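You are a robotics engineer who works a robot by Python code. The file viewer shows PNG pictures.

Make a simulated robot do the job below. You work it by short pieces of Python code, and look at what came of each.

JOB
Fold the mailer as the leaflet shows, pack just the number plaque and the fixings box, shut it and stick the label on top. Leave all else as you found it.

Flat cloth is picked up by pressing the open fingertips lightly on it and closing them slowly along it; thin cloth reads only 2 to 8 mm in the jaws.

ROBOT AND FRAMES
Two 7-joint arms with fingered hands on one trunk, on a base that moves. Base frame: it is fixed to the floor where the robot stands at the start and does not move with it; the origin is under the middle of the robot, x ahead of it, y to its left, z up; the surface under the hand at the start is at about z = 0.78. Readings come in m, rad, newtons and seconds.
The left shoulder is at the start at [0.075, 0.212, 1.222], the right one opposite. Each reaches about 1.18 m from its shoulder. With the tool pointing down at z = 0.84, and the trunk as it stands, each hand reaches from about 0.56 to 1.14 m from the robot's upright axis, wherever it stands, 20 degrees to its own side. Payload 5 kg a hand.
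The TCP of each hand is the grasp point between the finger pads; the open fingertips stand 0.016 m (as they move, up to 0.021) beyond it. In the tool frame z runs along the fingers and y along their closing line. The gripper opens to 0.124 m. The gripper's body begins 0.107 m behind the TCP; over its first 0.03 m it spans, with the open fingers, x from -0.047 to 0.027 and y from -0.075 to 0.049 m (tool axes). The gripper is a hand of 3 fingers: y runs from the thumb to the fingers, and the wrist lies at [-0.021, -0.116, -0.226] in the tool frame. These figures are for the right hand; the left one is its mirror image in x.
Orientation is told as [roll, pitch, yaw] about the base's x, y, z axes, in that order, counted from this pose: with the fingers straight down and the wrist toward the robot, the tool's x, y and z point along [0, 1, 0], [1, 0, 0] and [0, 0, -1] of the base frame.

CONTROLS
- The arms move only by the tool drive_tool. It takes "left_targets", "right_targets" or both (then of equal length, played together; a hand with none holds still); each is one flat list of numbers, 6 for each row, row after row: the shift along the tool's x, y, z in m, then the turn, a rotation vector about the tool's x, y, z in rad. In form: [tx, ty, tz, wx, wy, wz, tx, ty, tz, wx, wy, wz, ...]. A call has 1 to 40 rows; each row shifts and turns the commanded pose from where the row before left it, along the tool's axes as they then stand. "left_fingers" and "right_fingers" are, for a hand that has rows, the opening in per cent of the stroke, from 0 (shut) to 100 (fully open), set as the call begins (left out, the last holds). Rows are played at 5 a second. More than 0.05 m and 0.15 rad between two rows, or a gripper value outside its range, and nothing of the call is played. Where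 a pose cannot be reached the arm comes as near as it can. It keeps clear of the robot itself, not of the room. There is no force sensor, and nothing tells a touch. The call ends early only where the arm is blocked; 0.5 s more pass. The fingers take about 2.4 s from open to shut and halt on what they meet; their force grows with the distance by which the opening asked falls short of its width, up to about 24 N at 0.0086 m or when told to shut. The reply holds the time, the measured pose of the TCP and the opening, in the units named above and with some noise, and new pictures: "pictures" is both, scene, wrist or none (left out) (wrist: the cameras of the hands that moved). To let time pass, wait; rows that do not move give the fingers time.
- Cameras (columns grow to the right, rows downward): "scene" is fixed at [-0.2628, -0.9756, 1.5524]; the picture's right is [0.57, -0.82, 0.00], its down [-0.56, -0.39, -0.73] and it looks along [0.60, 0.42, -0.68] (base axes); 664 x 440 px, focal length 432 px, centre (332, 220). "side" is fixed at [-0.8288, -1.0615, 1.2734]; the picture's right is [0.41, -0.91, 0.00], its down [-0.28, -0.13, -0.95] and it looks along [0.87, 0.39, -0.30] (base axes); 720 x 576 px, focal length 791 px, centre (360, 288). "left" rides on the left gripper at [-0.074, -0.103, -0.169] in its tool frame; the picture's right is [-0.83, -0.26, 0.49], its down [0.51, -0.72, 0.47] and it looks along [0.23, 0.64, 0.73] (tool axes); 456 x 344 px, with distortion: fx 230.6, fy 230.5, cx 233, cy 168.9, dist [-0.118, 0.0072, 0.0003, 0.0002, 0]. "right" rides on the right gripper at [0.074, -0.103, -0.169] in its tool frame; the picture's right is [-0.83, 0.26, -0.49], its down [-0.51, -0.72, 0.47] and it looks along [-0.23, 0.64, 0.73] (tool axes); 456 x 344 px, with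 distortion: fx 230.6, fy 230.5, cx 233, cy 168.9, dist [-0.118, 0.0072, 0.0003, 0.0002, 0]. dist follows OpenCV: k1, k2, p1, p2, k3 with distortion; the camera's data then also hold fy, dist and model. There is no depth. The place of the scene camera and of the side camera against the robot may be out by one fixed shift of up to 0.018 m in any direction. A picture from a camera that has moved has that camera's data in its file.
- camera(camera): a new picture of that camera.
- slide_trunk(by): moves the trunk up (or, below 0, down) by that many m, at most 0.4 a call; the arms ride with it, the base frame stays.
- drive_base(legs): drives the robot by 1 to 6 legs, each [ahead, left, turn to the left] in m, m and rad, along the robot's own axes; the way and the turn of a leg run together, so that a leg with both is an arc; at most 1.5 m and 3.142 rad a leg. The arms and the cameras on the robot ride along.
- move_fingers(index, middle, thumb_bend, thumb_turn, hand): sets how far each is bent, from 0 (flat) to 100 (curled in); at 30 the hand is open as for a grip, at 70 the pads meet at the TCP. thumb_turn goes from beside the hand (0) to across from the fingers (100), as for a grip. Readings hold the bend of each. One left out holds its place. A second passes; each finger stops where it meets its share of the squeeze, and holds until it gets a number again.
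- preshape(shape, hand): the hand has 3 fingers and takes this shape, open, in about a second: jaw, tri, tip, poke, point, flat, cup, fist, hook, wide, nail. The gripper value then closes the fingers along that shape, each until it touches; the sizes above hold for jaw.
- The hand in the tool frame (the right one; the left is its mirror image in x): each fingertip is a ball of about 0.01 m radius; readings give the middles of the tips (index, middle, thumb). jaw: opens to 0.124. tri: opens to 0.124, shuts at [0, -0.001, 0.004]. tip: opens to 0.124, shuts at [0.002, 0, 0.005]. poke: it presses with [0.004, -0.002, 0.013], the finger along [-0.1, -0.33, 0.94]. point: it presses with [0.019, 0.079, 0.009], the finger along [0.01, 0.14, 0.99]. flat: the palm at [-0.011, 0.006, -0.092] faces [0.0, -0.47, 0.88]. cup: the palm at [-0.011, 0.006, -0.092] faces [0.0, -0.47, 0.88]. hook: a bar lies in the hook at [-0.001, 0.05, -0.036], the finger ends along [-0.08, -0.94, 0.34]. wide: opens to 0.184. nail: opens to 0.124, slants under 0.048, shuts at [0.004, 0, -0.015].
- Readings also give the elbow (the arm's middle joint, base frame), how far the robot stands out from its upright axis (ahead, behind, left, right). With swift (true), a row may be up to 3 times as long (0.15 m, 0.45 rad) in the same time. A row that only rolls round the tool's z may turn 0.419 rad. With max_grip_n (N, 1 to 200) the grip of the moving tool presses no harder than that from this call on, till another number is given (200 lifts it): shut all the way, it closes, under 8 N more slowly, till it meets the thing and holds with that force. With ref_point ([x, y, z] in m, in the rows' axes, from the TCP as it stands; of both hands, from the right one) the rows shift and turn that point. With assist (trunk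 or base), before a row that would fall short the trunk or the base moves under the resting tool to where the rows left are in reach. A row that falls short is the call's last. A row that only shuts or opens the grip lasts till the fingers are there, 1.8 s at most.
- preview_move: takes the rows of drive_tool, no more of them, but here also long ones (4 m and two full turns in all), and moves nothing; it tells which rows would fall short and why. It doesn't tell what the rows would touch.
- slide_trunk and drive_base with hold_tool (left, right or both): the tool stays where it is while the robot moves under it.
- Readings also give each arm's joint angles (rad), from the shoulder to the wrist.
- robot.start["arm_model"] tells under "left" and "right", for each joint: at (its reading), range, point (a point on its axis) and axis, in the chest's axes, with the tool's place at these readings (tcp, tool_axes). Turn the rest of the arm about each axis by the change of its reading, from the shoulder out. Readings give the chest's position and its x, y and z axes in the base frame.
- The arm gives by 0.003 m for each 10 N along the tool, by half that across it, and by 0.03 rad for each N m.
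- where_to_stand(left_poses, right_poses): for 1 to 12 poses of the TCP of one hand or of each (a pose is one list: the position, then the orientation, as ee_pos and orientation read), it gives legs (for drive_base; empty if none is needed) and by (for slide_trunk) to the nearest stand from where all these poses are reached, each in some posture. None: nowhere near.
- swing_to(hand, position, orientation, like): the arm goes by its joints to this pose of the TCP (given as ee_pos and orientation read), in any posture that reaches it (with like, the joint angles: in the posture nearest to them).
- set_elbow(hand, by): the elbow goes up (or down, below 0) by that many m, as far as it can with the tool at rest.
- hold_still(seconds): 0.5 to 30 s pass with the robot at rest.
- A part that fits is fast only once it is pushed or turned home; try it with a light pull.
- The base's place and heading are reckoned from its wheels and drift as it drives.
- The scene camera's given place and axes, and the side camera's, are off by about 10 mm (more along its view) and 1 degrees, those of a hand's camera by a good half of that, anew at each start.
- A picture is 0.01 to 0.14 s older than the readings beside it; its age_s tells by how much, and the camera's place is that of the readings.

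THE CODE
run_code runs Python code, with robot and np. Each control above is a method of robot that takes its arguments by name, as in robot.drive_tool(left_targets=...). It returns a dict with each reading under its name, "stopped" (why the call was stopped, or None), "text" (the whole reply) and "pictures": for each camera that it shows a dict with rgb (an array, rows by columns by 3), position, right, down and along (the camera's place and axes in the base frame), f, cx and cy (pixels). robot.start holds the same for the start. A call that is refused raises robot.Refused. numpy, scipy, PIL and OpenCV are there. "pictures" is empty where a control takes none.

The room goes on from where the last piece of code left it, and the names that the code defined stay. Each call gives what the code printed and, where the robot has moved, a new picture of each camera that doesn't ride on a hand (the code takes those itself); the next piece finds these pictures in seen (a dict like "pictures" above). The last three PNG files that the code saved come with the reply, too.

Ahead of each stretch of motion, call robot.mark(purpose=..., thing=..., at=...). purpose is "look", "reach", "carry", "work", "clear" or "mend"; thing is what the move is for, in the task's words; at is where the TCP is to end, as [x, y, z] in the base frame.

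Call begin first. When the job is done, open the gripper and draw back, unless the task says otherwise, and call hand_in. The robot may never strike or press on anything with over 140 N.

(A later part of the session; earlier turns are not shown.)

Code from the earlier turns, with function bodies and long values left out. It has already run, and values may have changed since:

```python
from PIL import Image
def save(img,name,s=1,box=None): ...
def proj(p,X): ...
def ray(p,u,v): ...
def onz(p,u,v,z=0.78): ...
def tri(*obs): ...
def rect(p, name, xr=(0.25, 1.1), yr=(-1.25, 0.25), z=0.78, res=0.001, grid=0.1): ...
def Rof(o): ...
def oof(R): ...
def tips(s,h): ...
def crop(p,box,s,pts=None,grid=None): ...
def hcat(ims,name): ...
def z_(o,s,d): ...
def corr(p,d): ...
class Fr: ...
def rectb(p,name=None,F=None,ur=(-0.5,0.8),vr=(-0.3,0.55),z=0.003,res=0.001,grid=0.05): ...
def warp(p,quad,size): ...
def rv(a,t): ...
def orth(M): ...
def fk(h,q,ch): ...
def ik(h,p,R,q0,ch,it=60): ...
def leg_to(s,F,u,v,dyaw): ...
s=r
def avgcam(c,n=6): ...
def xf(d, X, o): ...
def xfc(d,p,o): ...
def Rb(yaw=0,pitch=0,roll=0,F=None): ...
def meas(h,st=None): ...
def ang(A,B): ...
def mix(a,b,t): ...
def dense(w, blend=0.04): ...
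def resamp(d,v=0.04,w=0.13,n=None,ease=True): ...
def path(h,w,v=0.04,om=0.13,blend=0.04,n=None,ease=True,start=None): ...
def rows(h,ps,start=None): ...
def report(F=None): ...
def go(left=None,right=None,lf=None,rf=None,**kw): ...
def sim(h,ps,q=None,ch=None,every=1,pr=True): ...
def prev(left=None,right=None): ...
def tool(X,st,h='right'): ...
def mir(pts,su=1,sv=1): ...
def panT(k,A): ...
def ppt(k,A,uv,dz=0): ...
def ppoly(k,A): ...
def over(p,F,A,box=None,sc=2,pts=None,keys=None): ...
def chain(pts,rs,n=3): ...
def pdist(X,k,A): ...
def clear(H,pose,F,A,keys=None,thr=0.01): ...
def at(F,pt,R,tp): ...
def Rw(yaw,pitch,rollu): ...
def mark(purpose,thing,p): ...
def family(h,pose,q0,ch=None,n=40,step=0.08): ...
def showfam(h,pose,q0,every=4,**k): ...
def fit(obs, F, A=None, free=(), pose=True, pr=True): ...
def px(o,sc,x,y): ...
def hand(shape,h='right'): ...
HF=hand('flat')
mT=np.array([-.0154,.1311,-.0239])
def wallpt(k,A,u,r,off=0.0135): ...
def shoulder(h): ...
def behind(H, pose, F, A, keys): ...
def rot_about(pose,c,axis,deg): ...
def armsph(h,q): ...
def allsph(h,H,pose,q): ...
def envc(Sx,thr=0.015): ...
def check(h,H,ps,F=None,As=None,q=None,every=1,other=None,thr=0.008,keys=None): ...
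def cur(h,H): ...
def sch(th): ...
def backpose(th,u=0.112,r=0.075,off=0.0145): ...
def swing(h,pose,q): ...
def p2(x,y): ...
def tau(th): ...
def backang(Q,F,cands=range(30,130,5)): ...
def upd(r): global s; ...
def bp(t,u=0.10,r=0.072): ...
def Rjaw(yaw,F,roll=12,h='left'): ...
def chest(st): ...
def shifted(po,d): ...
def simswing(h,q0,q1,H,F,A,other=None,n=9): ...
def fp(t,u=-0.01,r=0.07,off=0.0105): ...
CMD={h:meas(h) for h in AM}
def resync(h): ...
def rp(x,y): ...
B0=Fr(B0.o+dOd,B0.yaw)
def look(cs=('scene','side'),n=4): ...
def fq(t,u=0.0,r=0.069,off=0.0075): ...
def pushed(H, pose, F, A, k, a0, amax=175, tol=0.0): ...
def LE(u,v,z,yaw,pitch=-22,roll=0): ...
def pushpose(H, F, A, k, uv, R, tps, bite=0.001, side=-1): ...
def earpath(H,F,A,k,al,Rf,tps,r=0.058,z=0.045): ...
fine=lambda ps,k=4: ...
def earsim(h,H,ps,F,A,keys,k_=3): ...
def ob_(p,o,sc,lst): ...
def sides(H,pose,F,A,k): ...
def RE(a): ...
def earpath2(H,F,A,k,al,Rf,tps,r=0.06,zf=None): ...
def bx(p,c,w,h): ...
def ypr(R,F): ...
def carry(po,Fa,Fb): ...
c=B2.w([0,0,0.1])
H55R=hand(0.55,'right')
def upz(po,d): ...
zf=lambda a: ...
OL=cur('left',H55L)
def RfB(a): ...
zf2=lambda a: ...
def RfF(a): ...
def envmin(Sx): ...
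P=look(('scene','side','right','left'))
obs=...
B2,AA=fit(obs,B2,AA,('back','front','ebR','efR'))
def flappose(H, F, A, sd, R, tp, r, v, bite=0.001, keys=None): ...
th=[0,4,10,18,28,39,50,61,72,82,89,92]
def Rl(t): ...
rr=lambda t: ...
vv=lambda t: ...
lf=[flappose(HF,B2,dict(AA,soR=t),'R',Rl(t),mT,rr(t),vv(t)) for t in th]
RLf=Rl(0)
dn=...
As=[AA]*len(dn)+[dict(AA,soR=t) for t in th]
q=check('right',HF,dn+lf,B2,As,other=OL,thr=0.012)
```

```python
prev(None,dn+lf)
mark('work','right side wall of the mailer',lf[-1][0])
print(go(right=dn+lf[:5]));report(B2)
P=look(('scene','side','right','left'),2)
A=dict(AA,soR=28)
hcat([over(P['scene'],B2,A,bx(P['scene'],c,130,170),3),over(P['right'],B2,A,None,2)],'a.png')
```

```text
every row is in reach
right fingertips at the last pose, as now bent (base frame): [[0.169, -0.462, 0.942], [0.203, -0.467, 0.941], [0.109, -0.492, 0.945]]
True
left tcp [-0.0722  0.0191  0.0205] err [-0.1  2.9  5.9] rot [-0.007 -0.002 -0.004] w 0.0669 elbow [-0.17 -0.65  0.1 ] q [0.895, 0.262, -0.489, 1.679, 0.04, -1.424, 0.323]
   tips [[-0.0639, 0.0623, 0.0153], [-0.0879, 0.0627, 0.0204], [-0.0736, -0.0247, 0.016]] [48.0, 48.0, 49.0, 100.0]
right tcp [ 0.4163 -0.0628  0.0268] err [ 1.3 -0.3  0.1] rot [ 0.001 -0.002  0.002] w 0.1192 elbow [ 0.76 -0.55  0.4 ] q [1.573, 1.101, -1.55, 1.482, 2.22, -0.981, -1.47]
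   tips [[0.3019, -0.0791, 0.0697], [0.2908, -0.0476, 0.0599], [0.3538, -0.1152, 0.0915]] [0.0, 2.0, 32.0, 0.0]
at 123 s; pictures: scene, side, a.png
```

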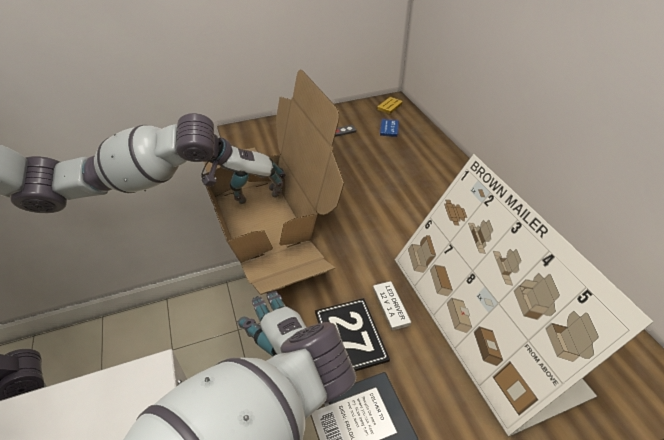

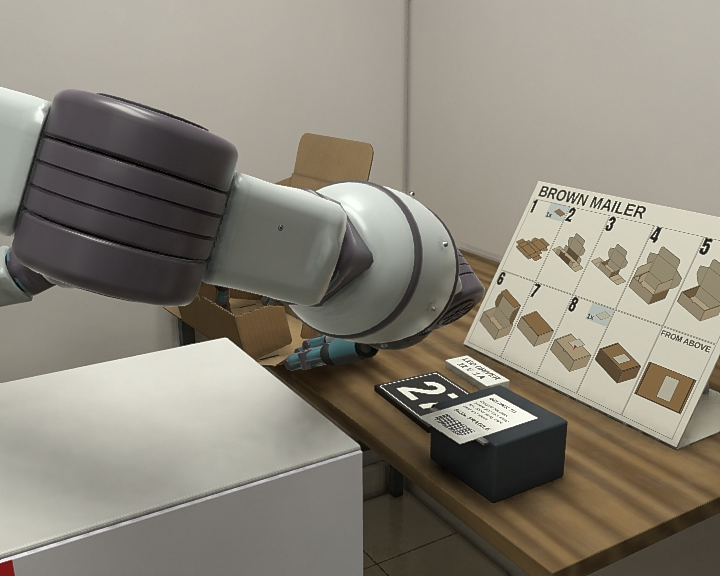

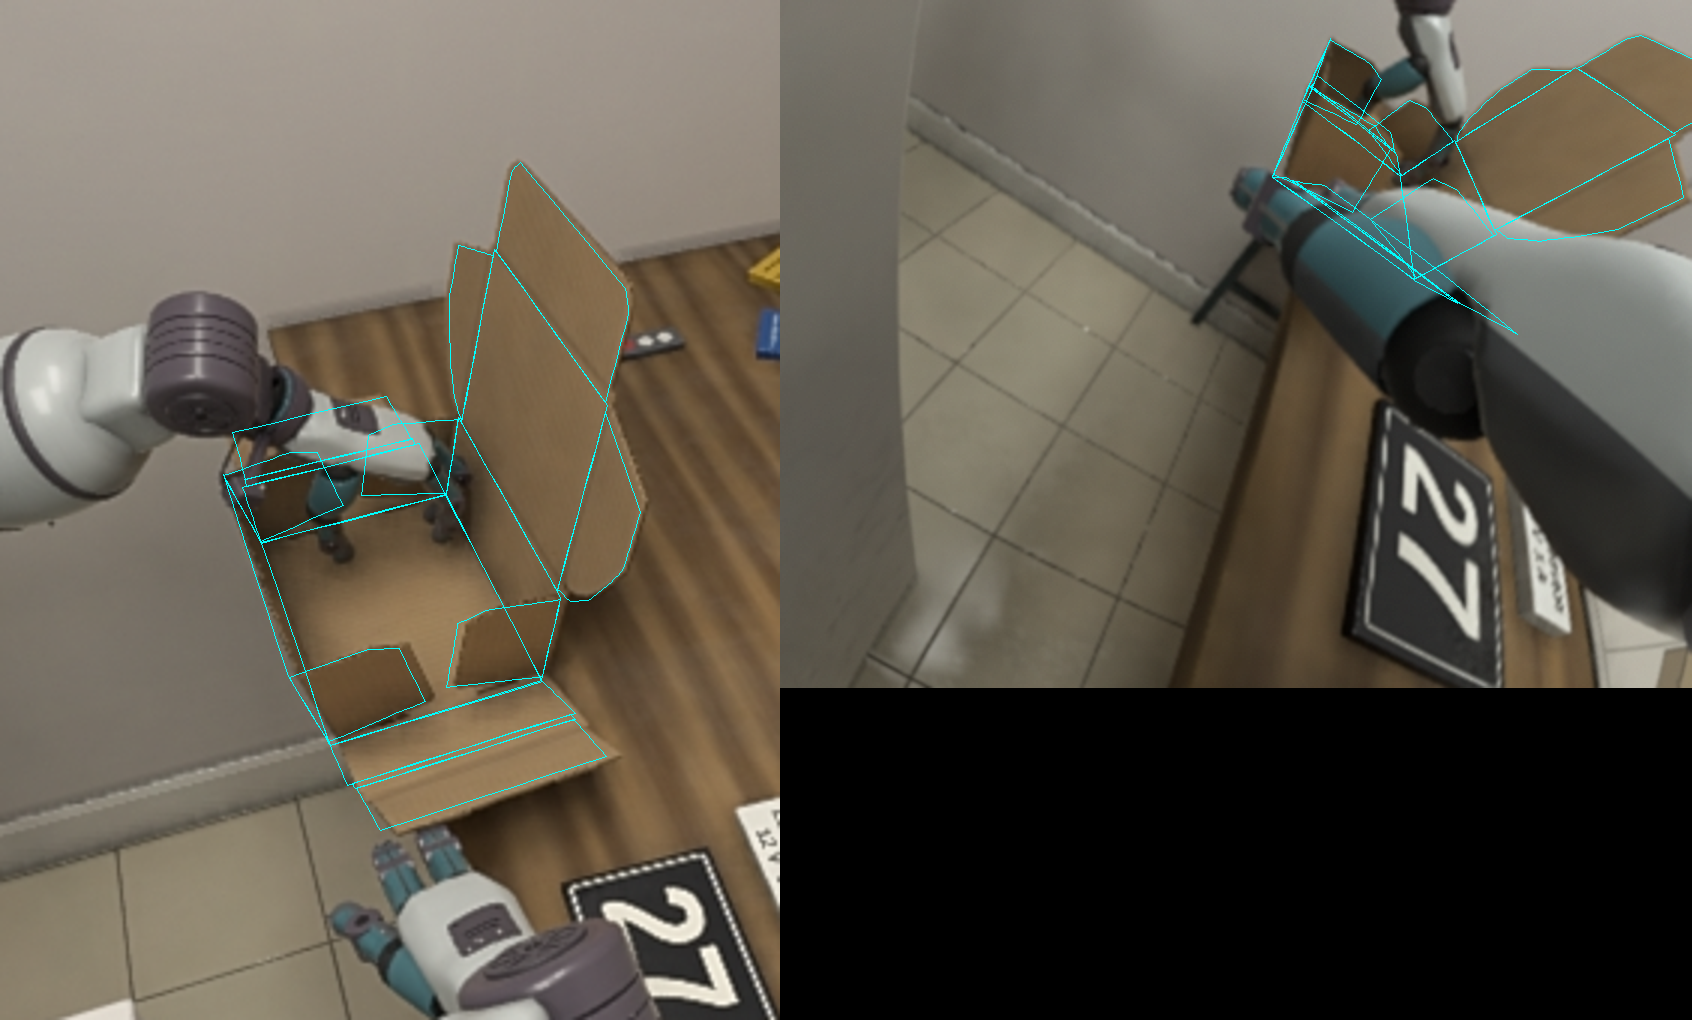

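```python
vv=lambda t: np.interp(t,[0,28,80],[-0.066,-0.047,0.0])
lf=[flappose(HF,B2,dict(AA,soR=t),'R',Rl(t),mT,rr(t),vv(t)) for t in th]
print(go(right=lf[5:]));report(B2)
P=look(('scene','side','right','left'),3)
A=dict(AA,soR=90)
hcat([over(P['scene'],B2,A,bx(P['scene'],c,130,140),3),over(P['side'],B2,A,bx(P['side'],c,160,150),3)],'a.png')
hcat([over(P['right'],B2,A,None,2),over(P['left'],B2,A,None,2)],'b.png')
```

```text
True
left tcp [-0.072   0.0197  0.0208] err [0.1 3.5 6.2] rot [-0.007 -0.005 -0.002] w 0.0685 elbow [-0.17 -0.65  0.1 ] q [0.897, 0.26, -0.489, 1.682, 0.04, -1.426, 0.323]
   tips [[-0.064, 0.0629, 0.0153], [-0.0878, 0.0633, 0.0207], [-0.0733, -0.0241, 0.0163]] [48.0, 48.0, 48.0, 100.0]
right tcp [ 0.2473 -0.016   0.0833] err [ 1.1 -0.6  0.9] rot [0.001 0.    0.003] w 0.1192 elbow [ 0.71 -0.49  0.36] q [1.52, 0.916, -1.422, 1.419, 2.498, -0.925, -1.552]
   tips [[0.1547, -0.0323, 0.1629], [0.1401, -0.0003, 0.164], [0.211, -0.0684, 0.1656]] [0.0, 0.0, 32.0, 0.0]
at 125 s; pictures: scene, side, a.png, b.png
```

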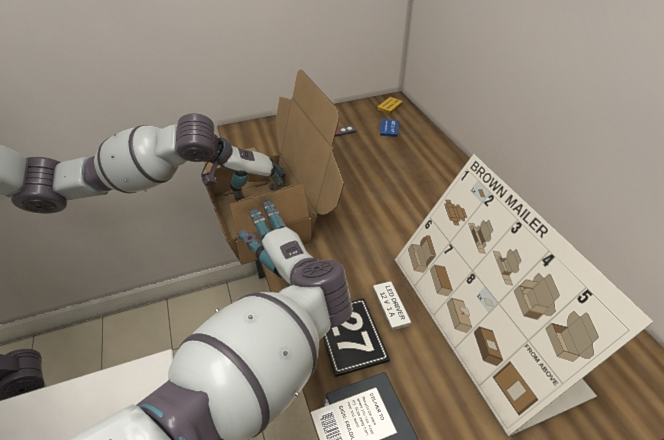

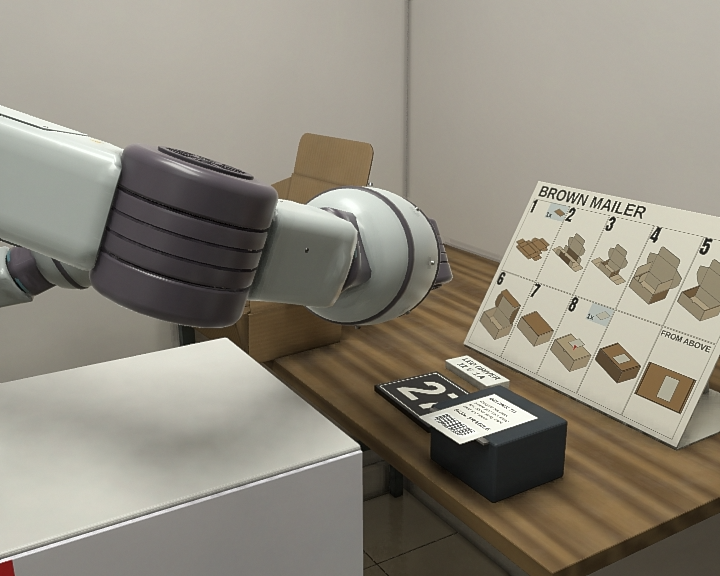

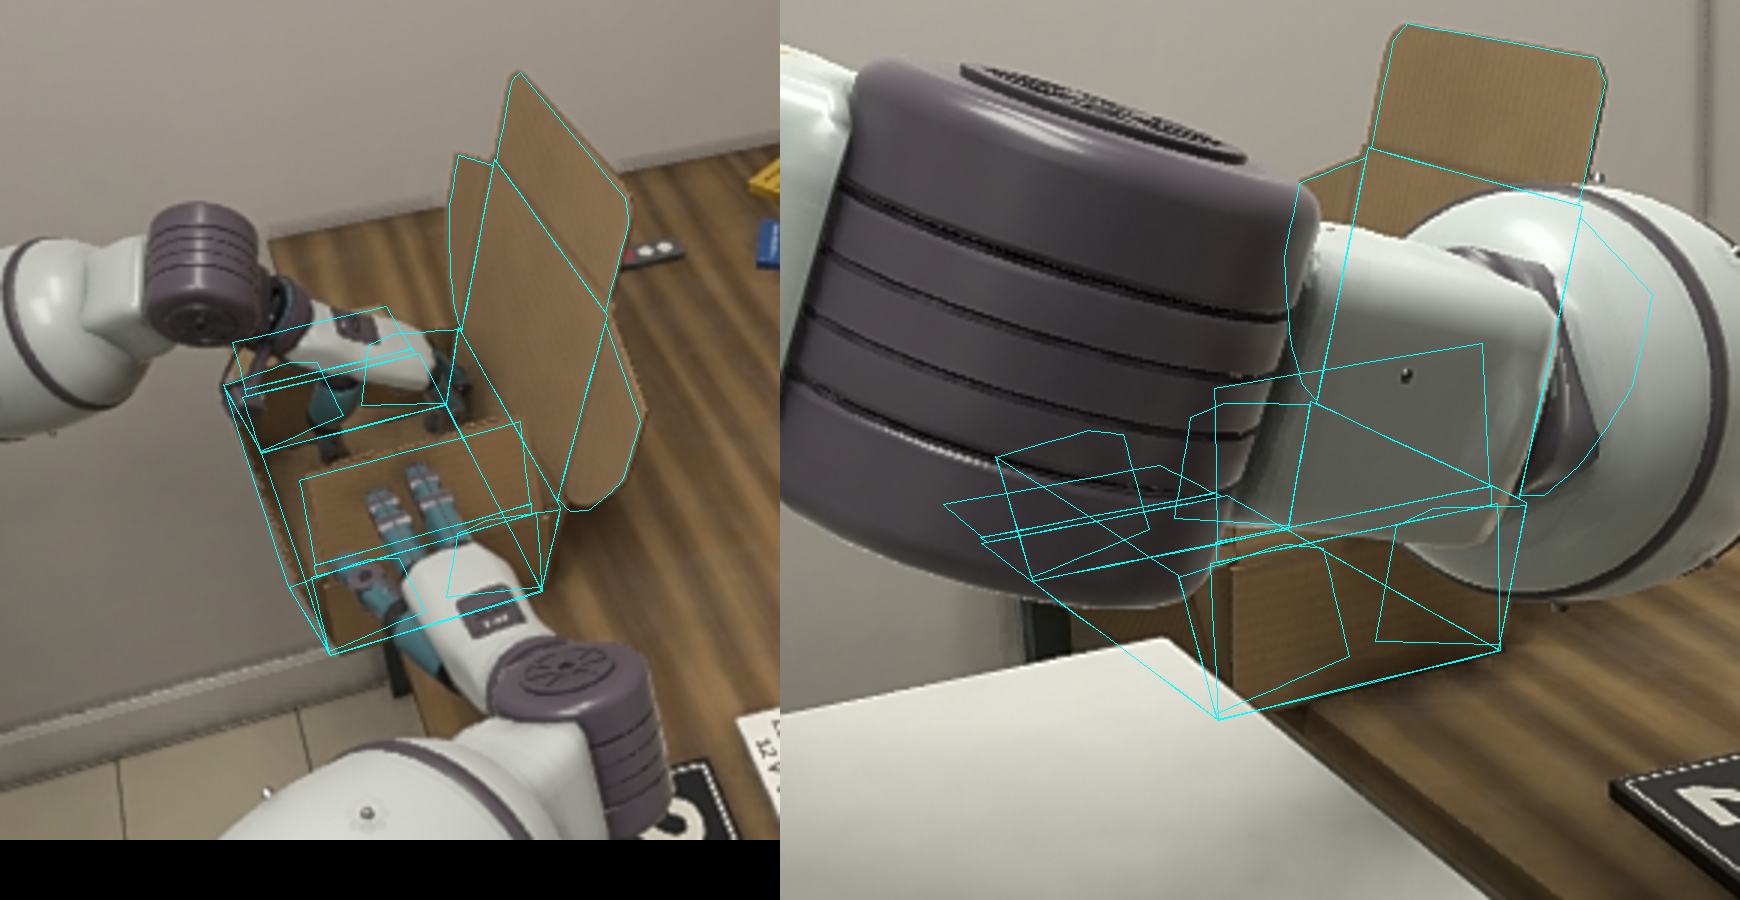

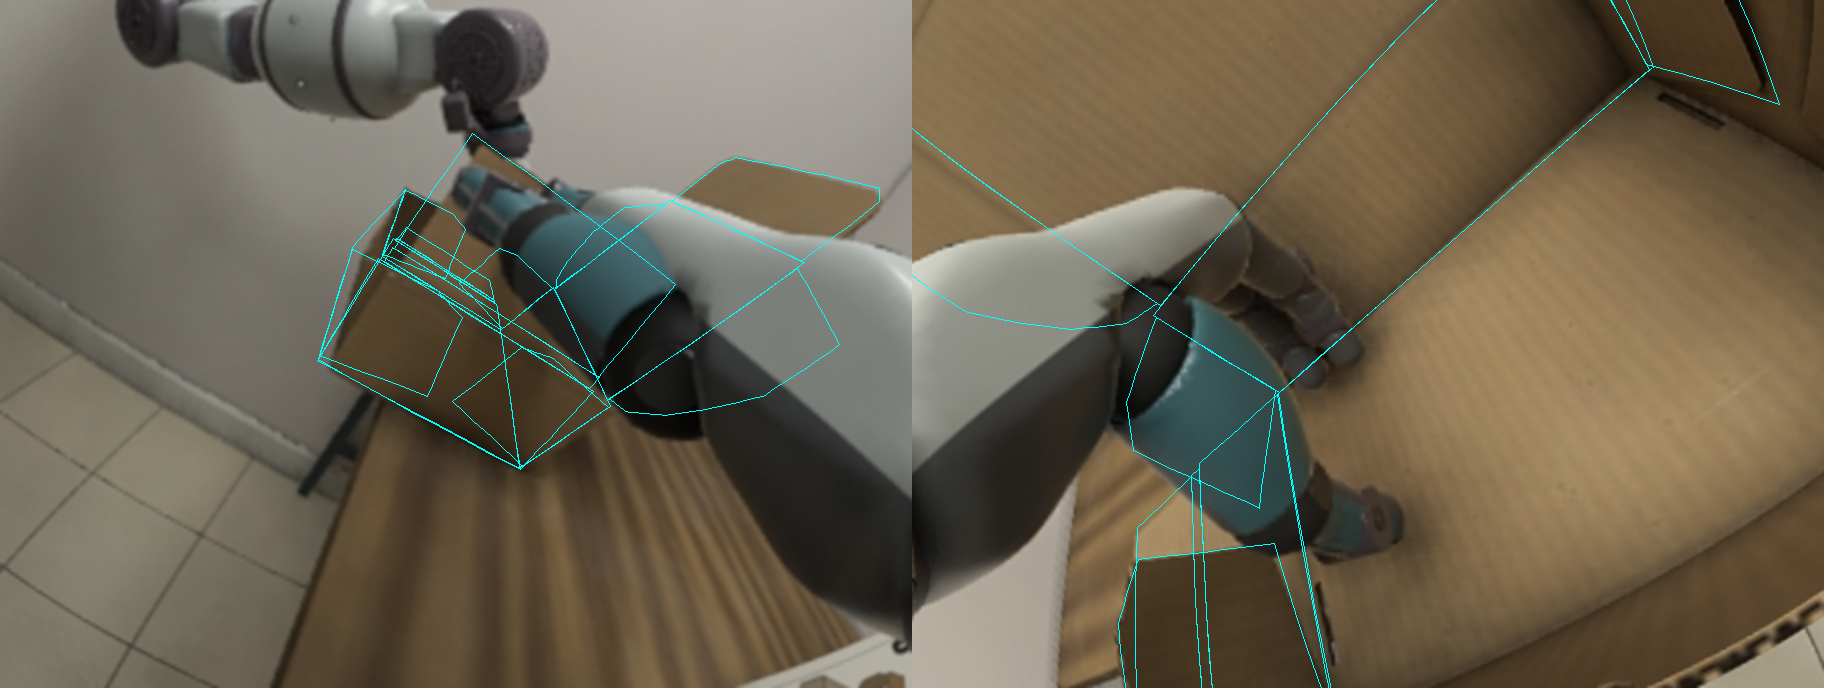

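```python
upd(robot.preshape(shape='jaw',hand='right'));report(B2)
P=look(('scene','side','right','left'),3)
crop(P['scene'],(190,140,350,300),6).save('a.png')
crop(P['right'],(130,60,350,270),5).save('b.png')
crop(P['side'],(160,270,360,380),5).save('c.png')
```

```text
left tcp [-0.072   0.0197  0.0205] err [0.  3.6 5.9] rot [-0.007 -0.005 -0.002] w 0.0676 elbow [-0.17 -0.65  0.09] q [0.897, 0.26, -0.489, 1.681, 0.04, -1.426, 0.323]
   tips [[-0.064, 0.063, 0.0157], [-0.0878, 0.0634, 0.0204], [-0.0726, -0.0254, 0.0163]] [48.0, 48.0, 48.0, 100.0]
right tcp [ 0.2477 -0.0153  0.0828] err [1.5 0.1 0.4] rot [0.004 0.001 0.002] w 0.1169 elbow [ 0.71 -0.49  0.36] q [1.52, 0.916, -1.422, 1.419, 2.496, -0.925, -1.553]
   tips [[0.1817, -0.0246, 0.1118], [0.1765, -0.0001, 0.113], [0.3027, -0.0259, 0.0501]] [30.0, 27.0, 33.0, 90.0]
at 127 s; pictures: scene, side, a.png, b.png, c.png
```

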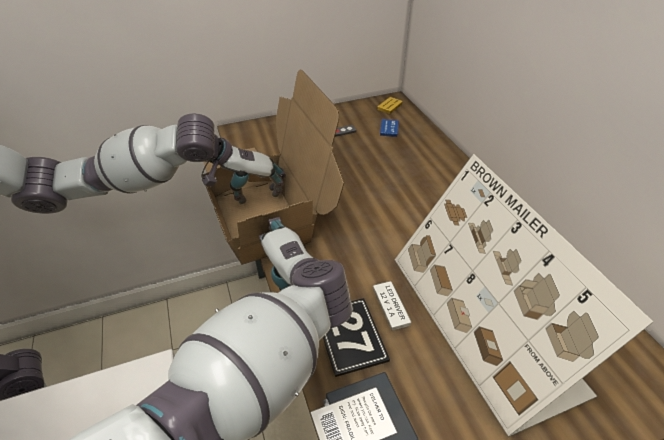

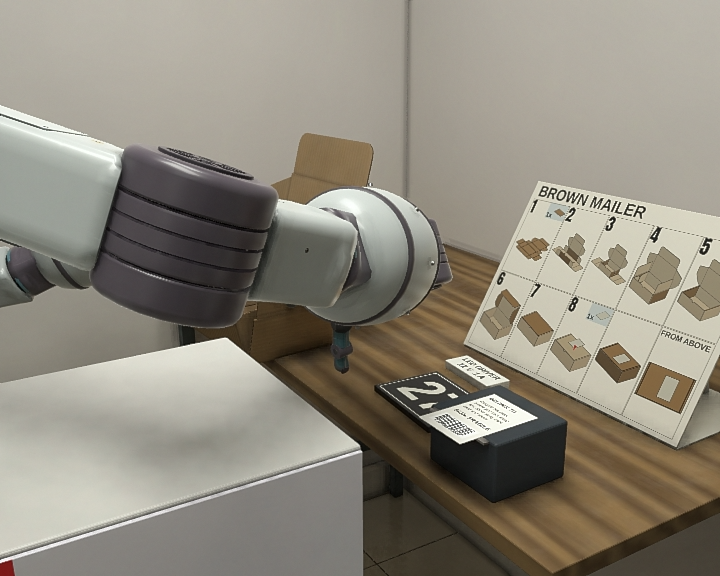

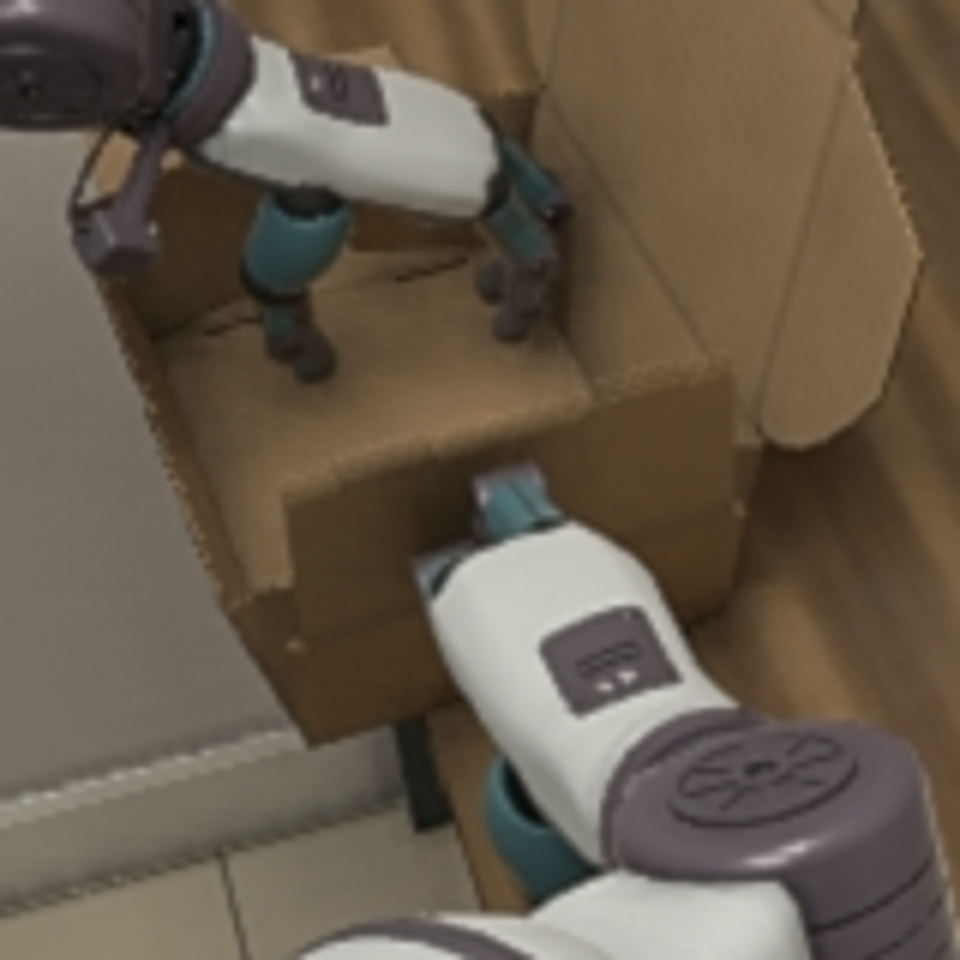

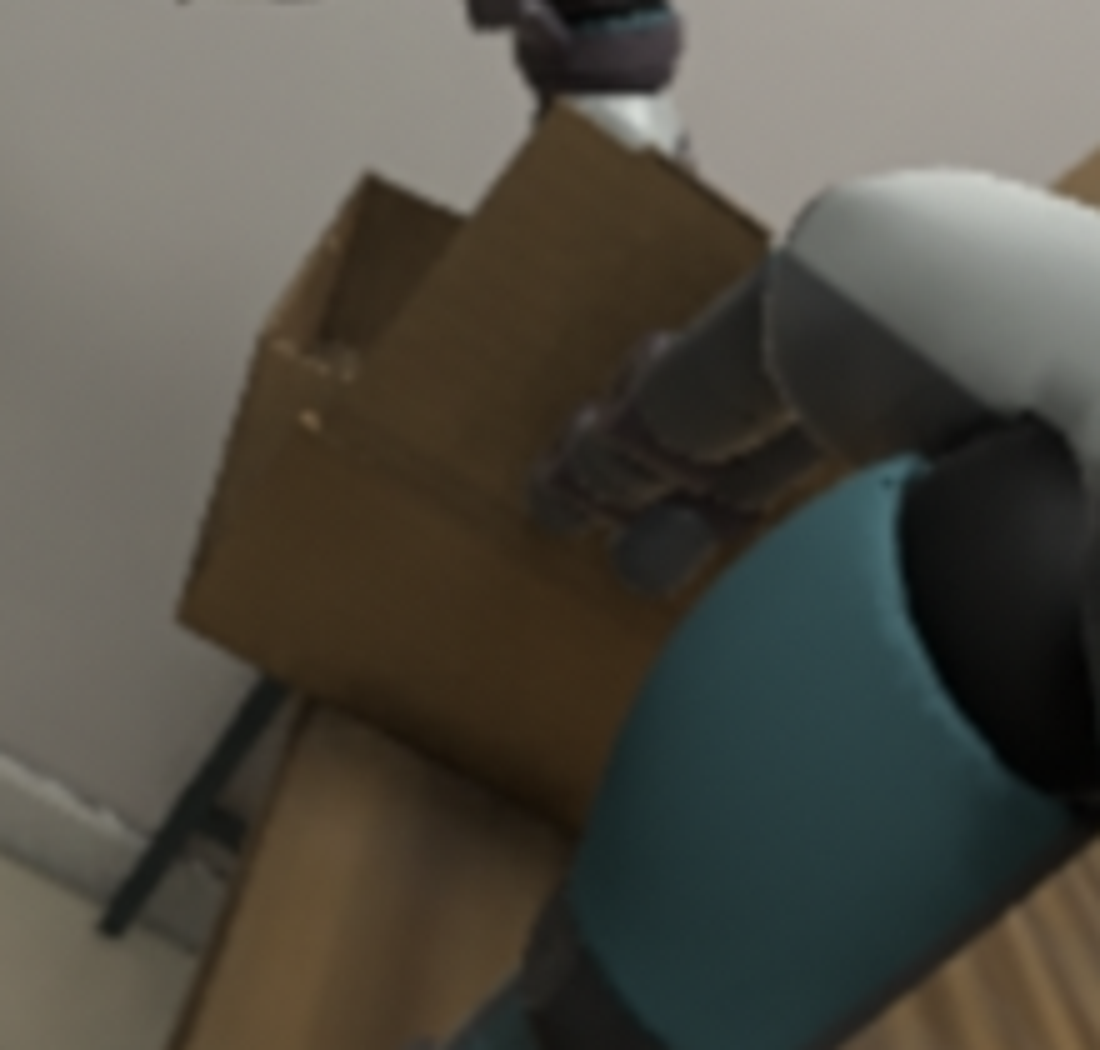

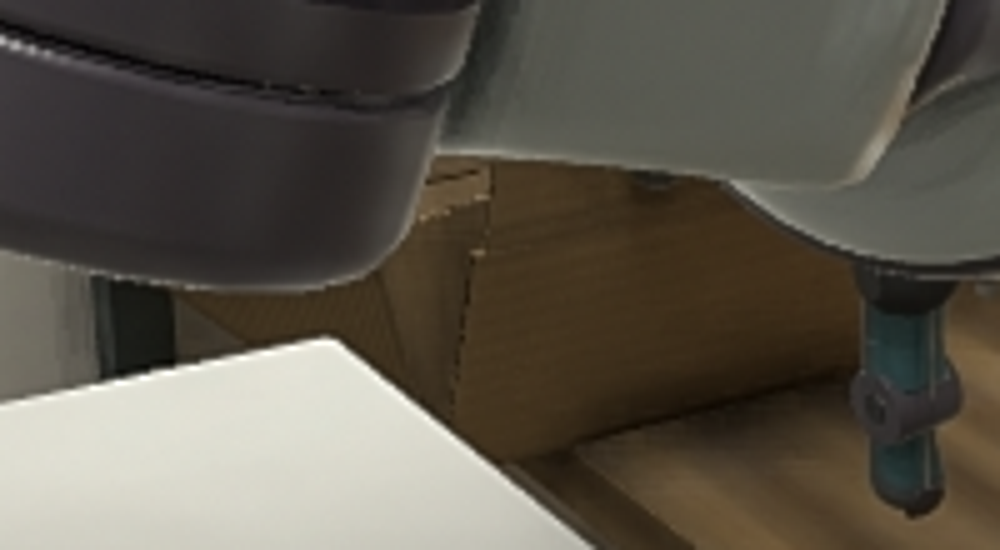

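```python
obs=ob_(P['scene'],(190,140),6,[('siR',(0.313,0.08),730,368),('siR',(0.313,-0.08),284,492),('soR',(0.22,0.088),742,508),('soR',(0.22,-0.088),290,644),('back',(0.13,0.175),760,440),('base',(0.133,0.088),727,612),('base',(0.133,-0.088),310,750),('front',(0.13,-0.174),222,607),('back',(-0.13,0.175),540,92),('base',(-0.131,-0.088),155,345)])
obs+=ob_(P['side'],(160,270),5,[('soR',(0.22,-0.088),474,252)])
obs+=ob_(P['right'],(130,60),5,[('base',(0.133,-0.088),178,620),('soR',(0.22,-0.088),305,418),('siR',(0.313,-0.08),558,97),('front',(0.13,-0.174),262,342),('front',(-0.13,-0.174),370,170)])
AA.update(soR=70,stR=3,siR=3)
B2,AA=fit(obs,B2,AA,('back','front','soR','stR'))
report(B2)
HO=hand('open')
print(clear(HO,meas('right'),B2,AA))
```

```text
res [[0.8, -0.7], [0.8, 0.7], [0.6, 0.1], [0.6, 1.1], [-0.1, 0.3], [0.1, -0.1], [-0.2, -0.3], [0.4, 0.2], [0.1, -0.7], [-0.2, -0.1], [-0.1, -0.3], [-1.0, -0.7], [-0.3, -0.8], [1.3, -0.7], [0.1, -1.8], [0.1, 0.3]] 
frame [ 0.0272 -0.1557  0.    ] yaw 3.89 {'back': 77.8, 'front': 78.1, 'ebR': 91.3, 'efL': 89.8, 'ebL': 86.9, 'soL': 0.0, 'lid': -1.7, 'efR': 87.7, 'soR': 71.3, 'stR': 4.4, 'siR': 3.0}
left tcp [-0.0715  0.0177  0.0205] err [0.1 3.6 5.9] rot [-0.007 -0.005 -0.002] w 0.0676 elbow [-0.17 -0.65  0.09] q [0.897, 0.26, -0.489, 1.681, 0.04, -1.426, 0.323]
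   tips [[-0.0624, 0.0607, 0.0157], [-0.0862, 0.0616, 0.0204], [-0.0732, -0.0274, 0.0163]] [48.0, 48.0, 48.0, 100.0]
right tcp [ 0.2473 -0.0253  0.0828] err [1.5 0.1 0.4] rot [0.004 0.001 0.002] w 0.1169 elbow [ 0.71 -0.49  0.36] q [1.52, 0.916, -1.422, 1.419, 2.496, -0.925, -1.553]
   tips [[0.181, -0.0329, 0.1118], [0.1765, -0.0083, 0.113], [0.302, -0.0372, 0.0501]] [30.0, 27.0, 33.0, 90.0]
{'siR': (-2, 6, 'out')}
at 127 s; pictures: none, as the robot has not moved
```

```python
def sideA(A,sd,so,ph):
    st=min(90,ph*0.53);return dict(A,**{'so'+sd:so,'st'+sd:st,'si'+sd:ph-st})
m55=H55R[9,:3];t55=H55R[29,:3]
sch=[(76,6,27,0.128),(83,6,29,0.142),(89,10,30,0.152),(90,24,31,0.156),(90,40,32,0.157),(90,56,32,0.157),(90,72,31,0.157),(90,86,29,0.157),(90,99,26,0.157),(90,111,21,0.157),(89,122,16,0.157),(87,132,12,0.157)]
As=[sideA(AA,'R',so,ph) for so,ph,_,_ in sch]
ro=[flappose(H55R,B2,A,'R',Rb(90,pt,0,B2),m55,r,-0.006,keys=['siR']) for A,(so,ph,pt,r) in zip(As,sch)]
for x,po in zip(sch,ro): print(x,B2.l(po[0]).round(3),'f',B2.l(po[0]+po[1]@m55).round(3),'t',B2.l(po[0]+po[1]@t55).round(3))
q=check('right',H55R,ro,B2,As,other=OL)
```

```text
(76, 6, 27, 0.128) [ 0.22  -0.022  0.11 ] f [ 0.178 -0.006  0.125] t [ 0.258 -0.022  0.087]
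(83, 6, 29, 0.142) [ 0.201 -0.022  0.127] f [ 0.16  -0.006  0.144] t [ 0.238 -0.022  0.103]
(89, 10, 30, 0.152) [ 0.177 -0.022  0.138] f [ 0.136 -0.006  0.156] t [ 0.214 -0.022  0.114]
(90, 24, 31, 0.156) [ 0.157 -0.022  0.14 ] f [ 0.117 -0.006  0.159] t [ 0.194 -0.022  0.115]
(90, 40, 32, 0.157) [ 0.14  -0.022  0.134] f [ 0.1   -0.006  0.153] t [ 0.176 -0.022  0.108]
(90, 56, 32, 0.157) [ 0.125 -0.022  0.123] f [ 0.085 -0.006  0.143] t [ 0.161 -0.022  0.097]
(90, 72, 31, 0.157) [ 0.114 -0.022  0.11 ] f [ 0.074 -0.006  0.129] t [ 0.151 -0.022  0.085]
(90, 86, 29, 0.157) [ 0.108 -0.022  0.097] f [ 0.067 -0.006  0.114] t [ 0.146 -0.022  0.073]
(90, 99, 26, 0.157) [ 0.106 -0.022  0.085] f [ 0.064 -0.006  0.1  ] t [ 0.145 -0.022  0.063]
(90, 111, 21, 0.157) [ 0.107 -0.022  0.076] f [ 0.064 -0.006  0.087] t [ 0.148 -0.022  0.057]
(89, 122, 16, 0.157) [ 0.112 -0.022  0.069] f [ 0.068 -0.006  0.076] t [ 0.154 -0.022  0.054]
(87, 132, 12, 0.157) [ 0.118 -0.022  0.063] f [ 0.074 -0.006  0.068] t [ 0.161 -0.022  0.051]
0  m0.37 q [ 1.6  0.9 -1.4  1.4  2.5 -0.9 -1.5] el [ 0.69 -0.48  0.36] {'siR': (-1, 6, 'out')}
1  m0.35 q [ 1.6  0.9 -1.4  1.5  2.5 -0.9 -1.5] el [ 0.69 -0.48  0.36] {'siR': (-1, 6, 'out')}
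2  m0.35 q [ 1.6  0.9 -1.4  1.5  2.5 -0.9 -1.5] el [ 0.68 -0.47  0.36] {'siR': (-1, 6, 'out')}
3  m0.34 q [ 1.6  0.8 -1.4  1.5  2.5 -0.9 -1.5] el [ 0.67 -0.47  0.36] {'siR': (-1, 9, 'out')}
4  m0.34 q [ 1.5  0.8 -1.4  1.5  2.5 -0.8 -1.5] el [ 0.66 -0.46  0.35] {'siR': (-1, 9, 'out')}
5  m0.34 q [ 1.5  0.8 -1.4  1.5  2.5 -0.8 -1.5] el [ 0.65 -0.46  0.35] {'siR': (-1, 9, 'out')}
6  m0.36 q [ 1.5  0.8 -1.4  1.4  2.5 -0.8 -1.5] el [ 0.65 -0.45  0.34] {'efR': (4, 29, 'out'), 'soR': (6, 29, 'out'), 'stR': (8, 29, 'out'), 'siR': (-1, 9, 'out')}
7  m0.39 q [ 1.5  0.8 -1.4  1.4  2.5 -0.8 -1.5] el [ 0.64 -0.45  0.34] {'efR': (-1, 29, 'out'), 'soR': (1, 29, 'out'), 'stR': (7, 27, 'out'), 'siR': (-1, 9, 'out')}
8  m0.44 q [ 1.6  0.7 -1.5  1.4  2.4 -0.8 -1.4] el [ 0.63 -0.44  0.35] {'efR': (-1, 29, 'out'), 'soR': (0, 29, 'out'), 'stR': (8, 26, 'out'), 'siR': (-1, 9, 'out')}
9  m0.51 q [ 1.6  0.7 -1.6  1.4  2.4 -0.8 -1.3] el [ 0.63 -0.43  0.36] {'efR': (2, 29, 'out'), 'soR': (3, 29, 'out'), 'siR': (-1, 9, 'out')}
10  m0.58 q [ 1.7  0.7 -1.6  1.5  2.3 -0.7 -1.3] el [ 0.62 -0.43  0.38] {'efR': (8, 29, 'out'), 'soR': (8, 29, 'out'), 'siR': (-1, 19, 'out')}
11  m0.64 q [ 1.7  0.7 -1.7  1.5  2.2 -0.7 -1.2] el [ 0.62 -0.42  0.4 ] {'siR': (-1, 19, 'out')}
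at 127 s; pictures: none, as the robot has not moved
```

```python
prev(None,ro[:9])
mark('work','right inner wall of the mailer',ro[8][0])
print(go(right=[mix(CMD['right'],ro[0],0.5)]+ro[:9],rf=55));report(B2)
P=look(('scene','side','right','left'),3)
A=As[8]
hcat([over(P['scene'],B2,A,(190,140,350,300),5),crop(P['scene'],(190,140,350,300),5)],'a.png')
hcat([over(P['right'],B2,A,None,2),crop(P['right'],(0,0,456,344),2)],'b.png')
```

```text
every row is in reach
right fingertips at the last pose, as now bent (base frame): [[0.22, -0.362, 0.893], [0.241, -0.374, 0.892], [0.163, -0.479, 0.832]]
True
left tcp [-0.0713  0.0168  0.0206] err [0.3 2.7 6. ] rot [-0.005 -0.002 -0.004] w 0.0678 elbow [-0.17 -0.65  0.1 ] q [0.894, 0.262, -0.49, 1.679, 0.038, -1.421, 0.325]
   tips [[-0.0621, 0.0608, 0.0156], [-0.086, 0.0608, 0.0206], [-0.073, -0.0271, 0.017]] [48.0, 48.0, 48.0, 100.0]
right tcp [ 0.1075 -0.0211  0.0915] err [1.5 0.9 6.3] rot [ 0.007  0.025 -0.005] w 0.0683 elbow [ 0.63 -0.45  0.33] q [1.524, 0.738, -1.41, 1.44, 2.386, -0.794, -1.405]
   tips [[0.0661, -0.0293, 0.1069], [0.0671, -0.0054, 0.1083], [0.1456, -0.0211, 0.0682]] [48.0, 49.0, 48.0, 100.0]
at 130 s; pictures: scene, side, a.png, b.png
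```

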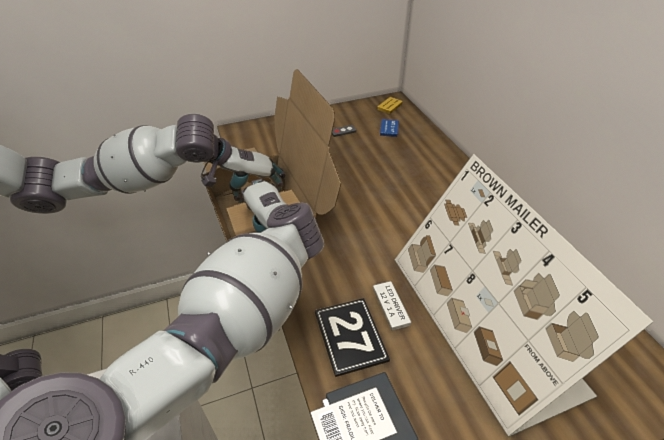

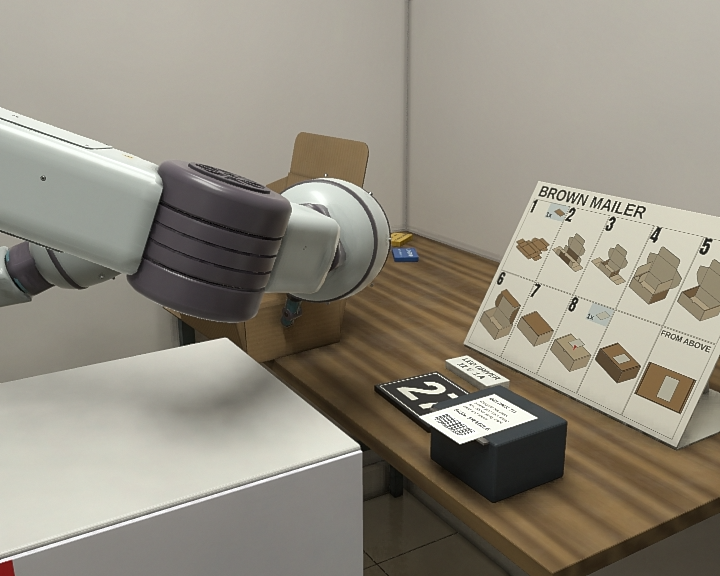

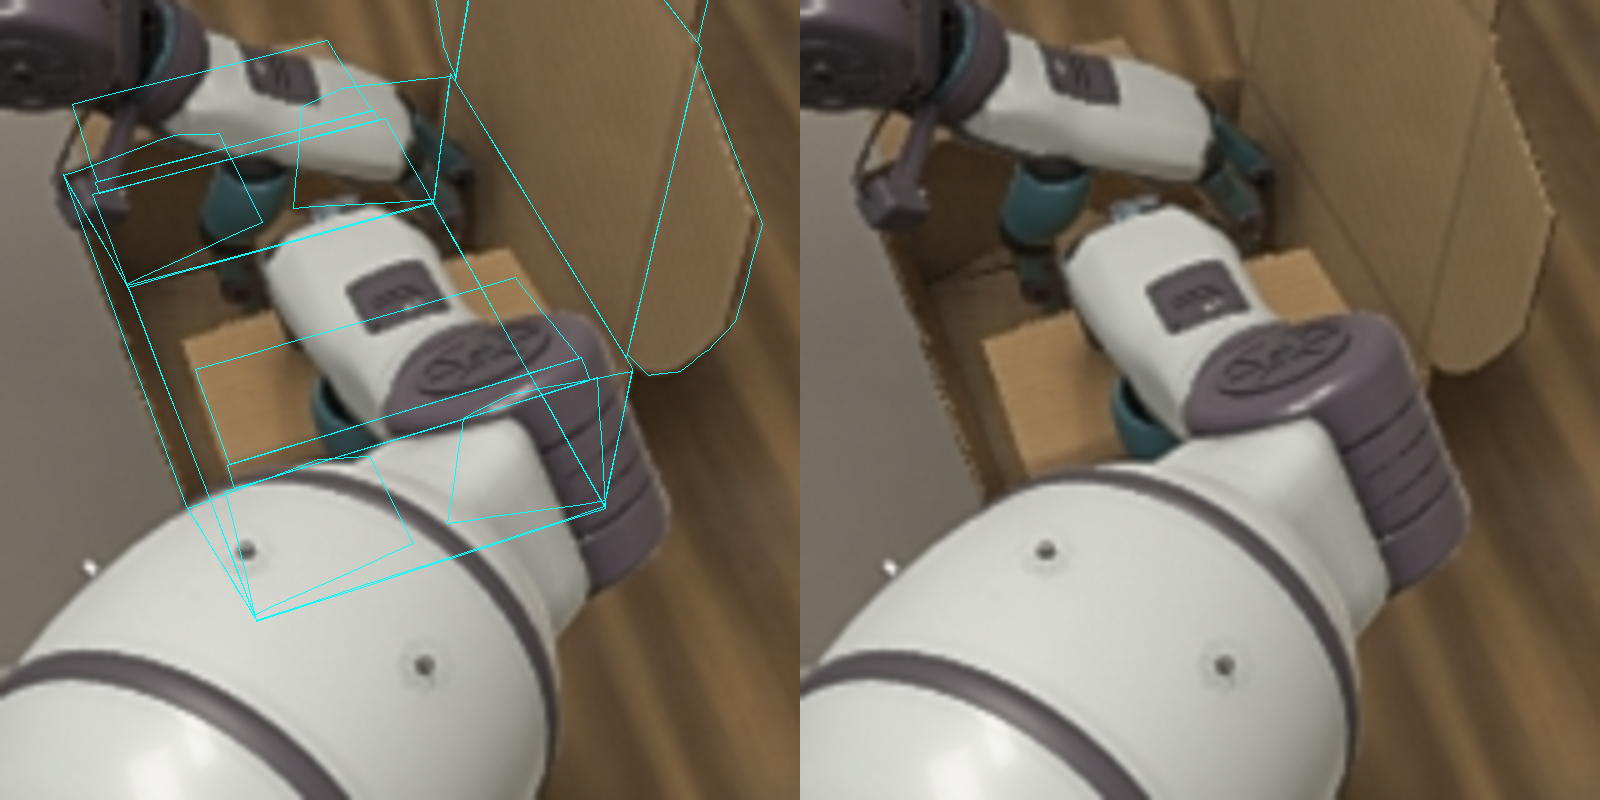

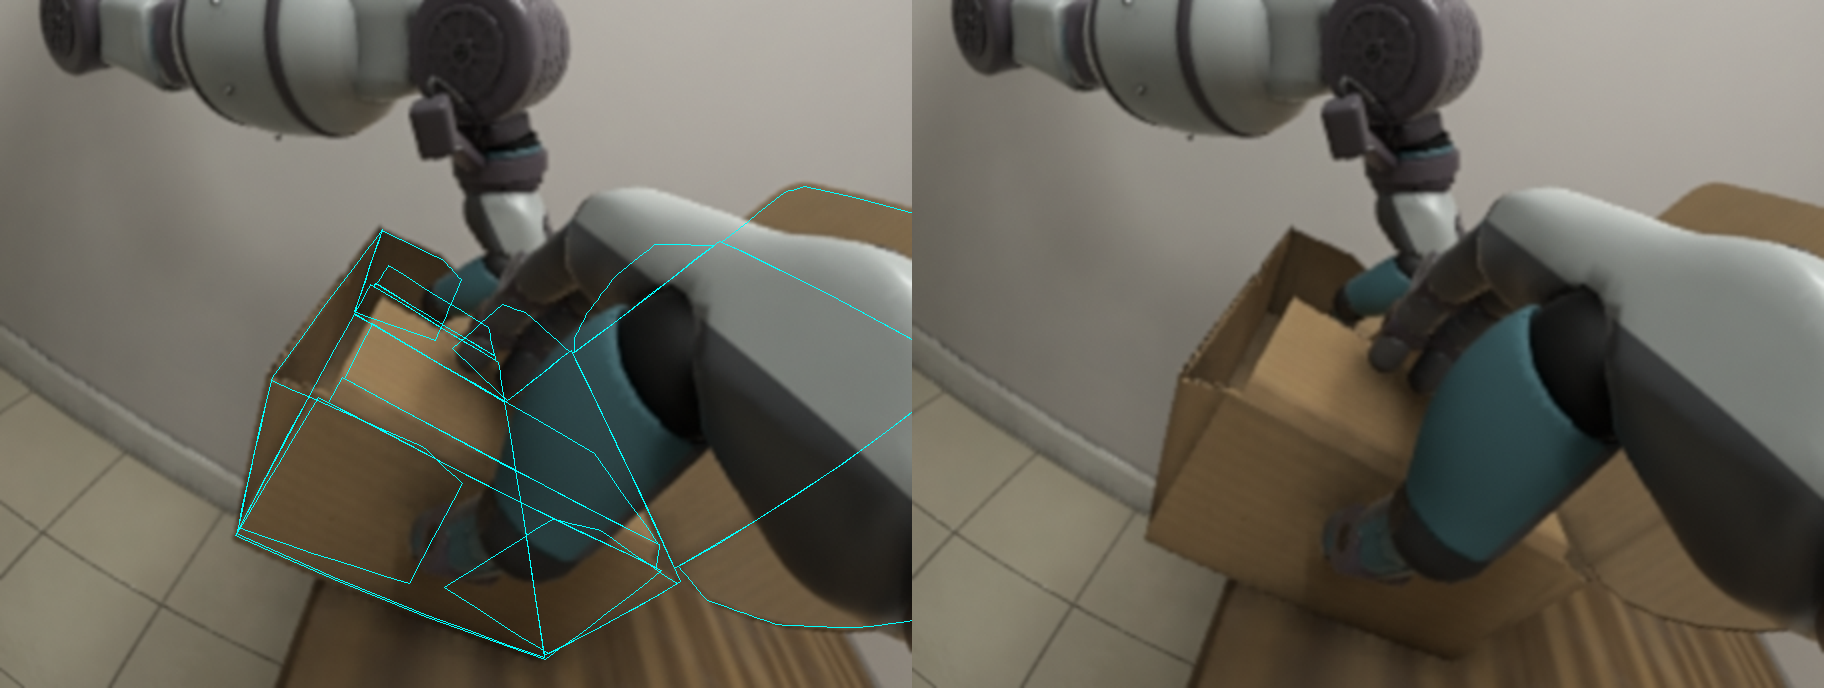

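```python
P=look(('scene','side','right','left'),6)
def enh(im,g=0.7):
    a=np.asarray(im).astype(float)/255;a=a**g;a=(a-a.min())/(np.percentile(a,99.5)-a.min());return Image.fromarray((np.clip(a,0,1)*255).astype(np.uint8))
enh(crop(P['right'],(110,100,260,280),6)).save('a.png')
enh(crop(P['left'],(306,0,456,150),6)).save('b.png')
enh(crop(P['side'],(220,280,360,370),7)).save('c.png')
print(s['text'] if 'text' in s else '')
```

```text
clock: 129.4
left_ee_pos: [0.3171, -0.2897, 0.8006]
left_orientation: [0.207, -0.025, -0.565]
left_gripper_width: 0.0678
left_shape: jaw
left_bend: [48.0, 48.0, 48.0, 100.0]
left_fingertips: [[-0.0086, 0.0442, 0.0044], [0.0158, 0.0434, 0.0044], [-0.0006, -0.044, 0.0024]]
left_joint angles: [0.894, 0.262, -0.49, 1.679, 0.038, -1.421, 0.325]
left_elbow: [-0.0316, 0.1018, 0.8798]
right_ee_pos: [0.1945, -0.4253, 0.8715]
right_orientation: [-0.008, -0.479, 1.043]
right_gripper_width: 0.0683
right_shape: jaw
right_bend: [48.0, 49.0, 48.0, 100.0]
right_fingertips: [[0.0083, 0.0438, 0.0053], [-0.0156, 0.0436, 0.0038], [-0.0001, -0.0446, 0.0031]]
right_joint angles: [1.524, 0.738, -1.41, 1.44, 2.386, -0.794, -1.405]
right_elbow: [-0.3161, -0.6786, 1.1146]
right joints allow a turn about the tool's z of: [1.222, -2.094]
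trunk travel left (down, up): [-0.468, 0.096]
robot x, y, heading: [-0.451, -0.049, -0.467]
stands out: [0.879, 0.26, 0.404, 0.595]
chest position: [-0.4136, -0.0668, 1.2865]
chest axes: [[0.8189, -0.4113, -0.4002], [0.449, 0.8935, 0.0005], [0.3574, -0.1801, 0.9164]]
at 130 s; pictures: a.png, b.png, c.png
```

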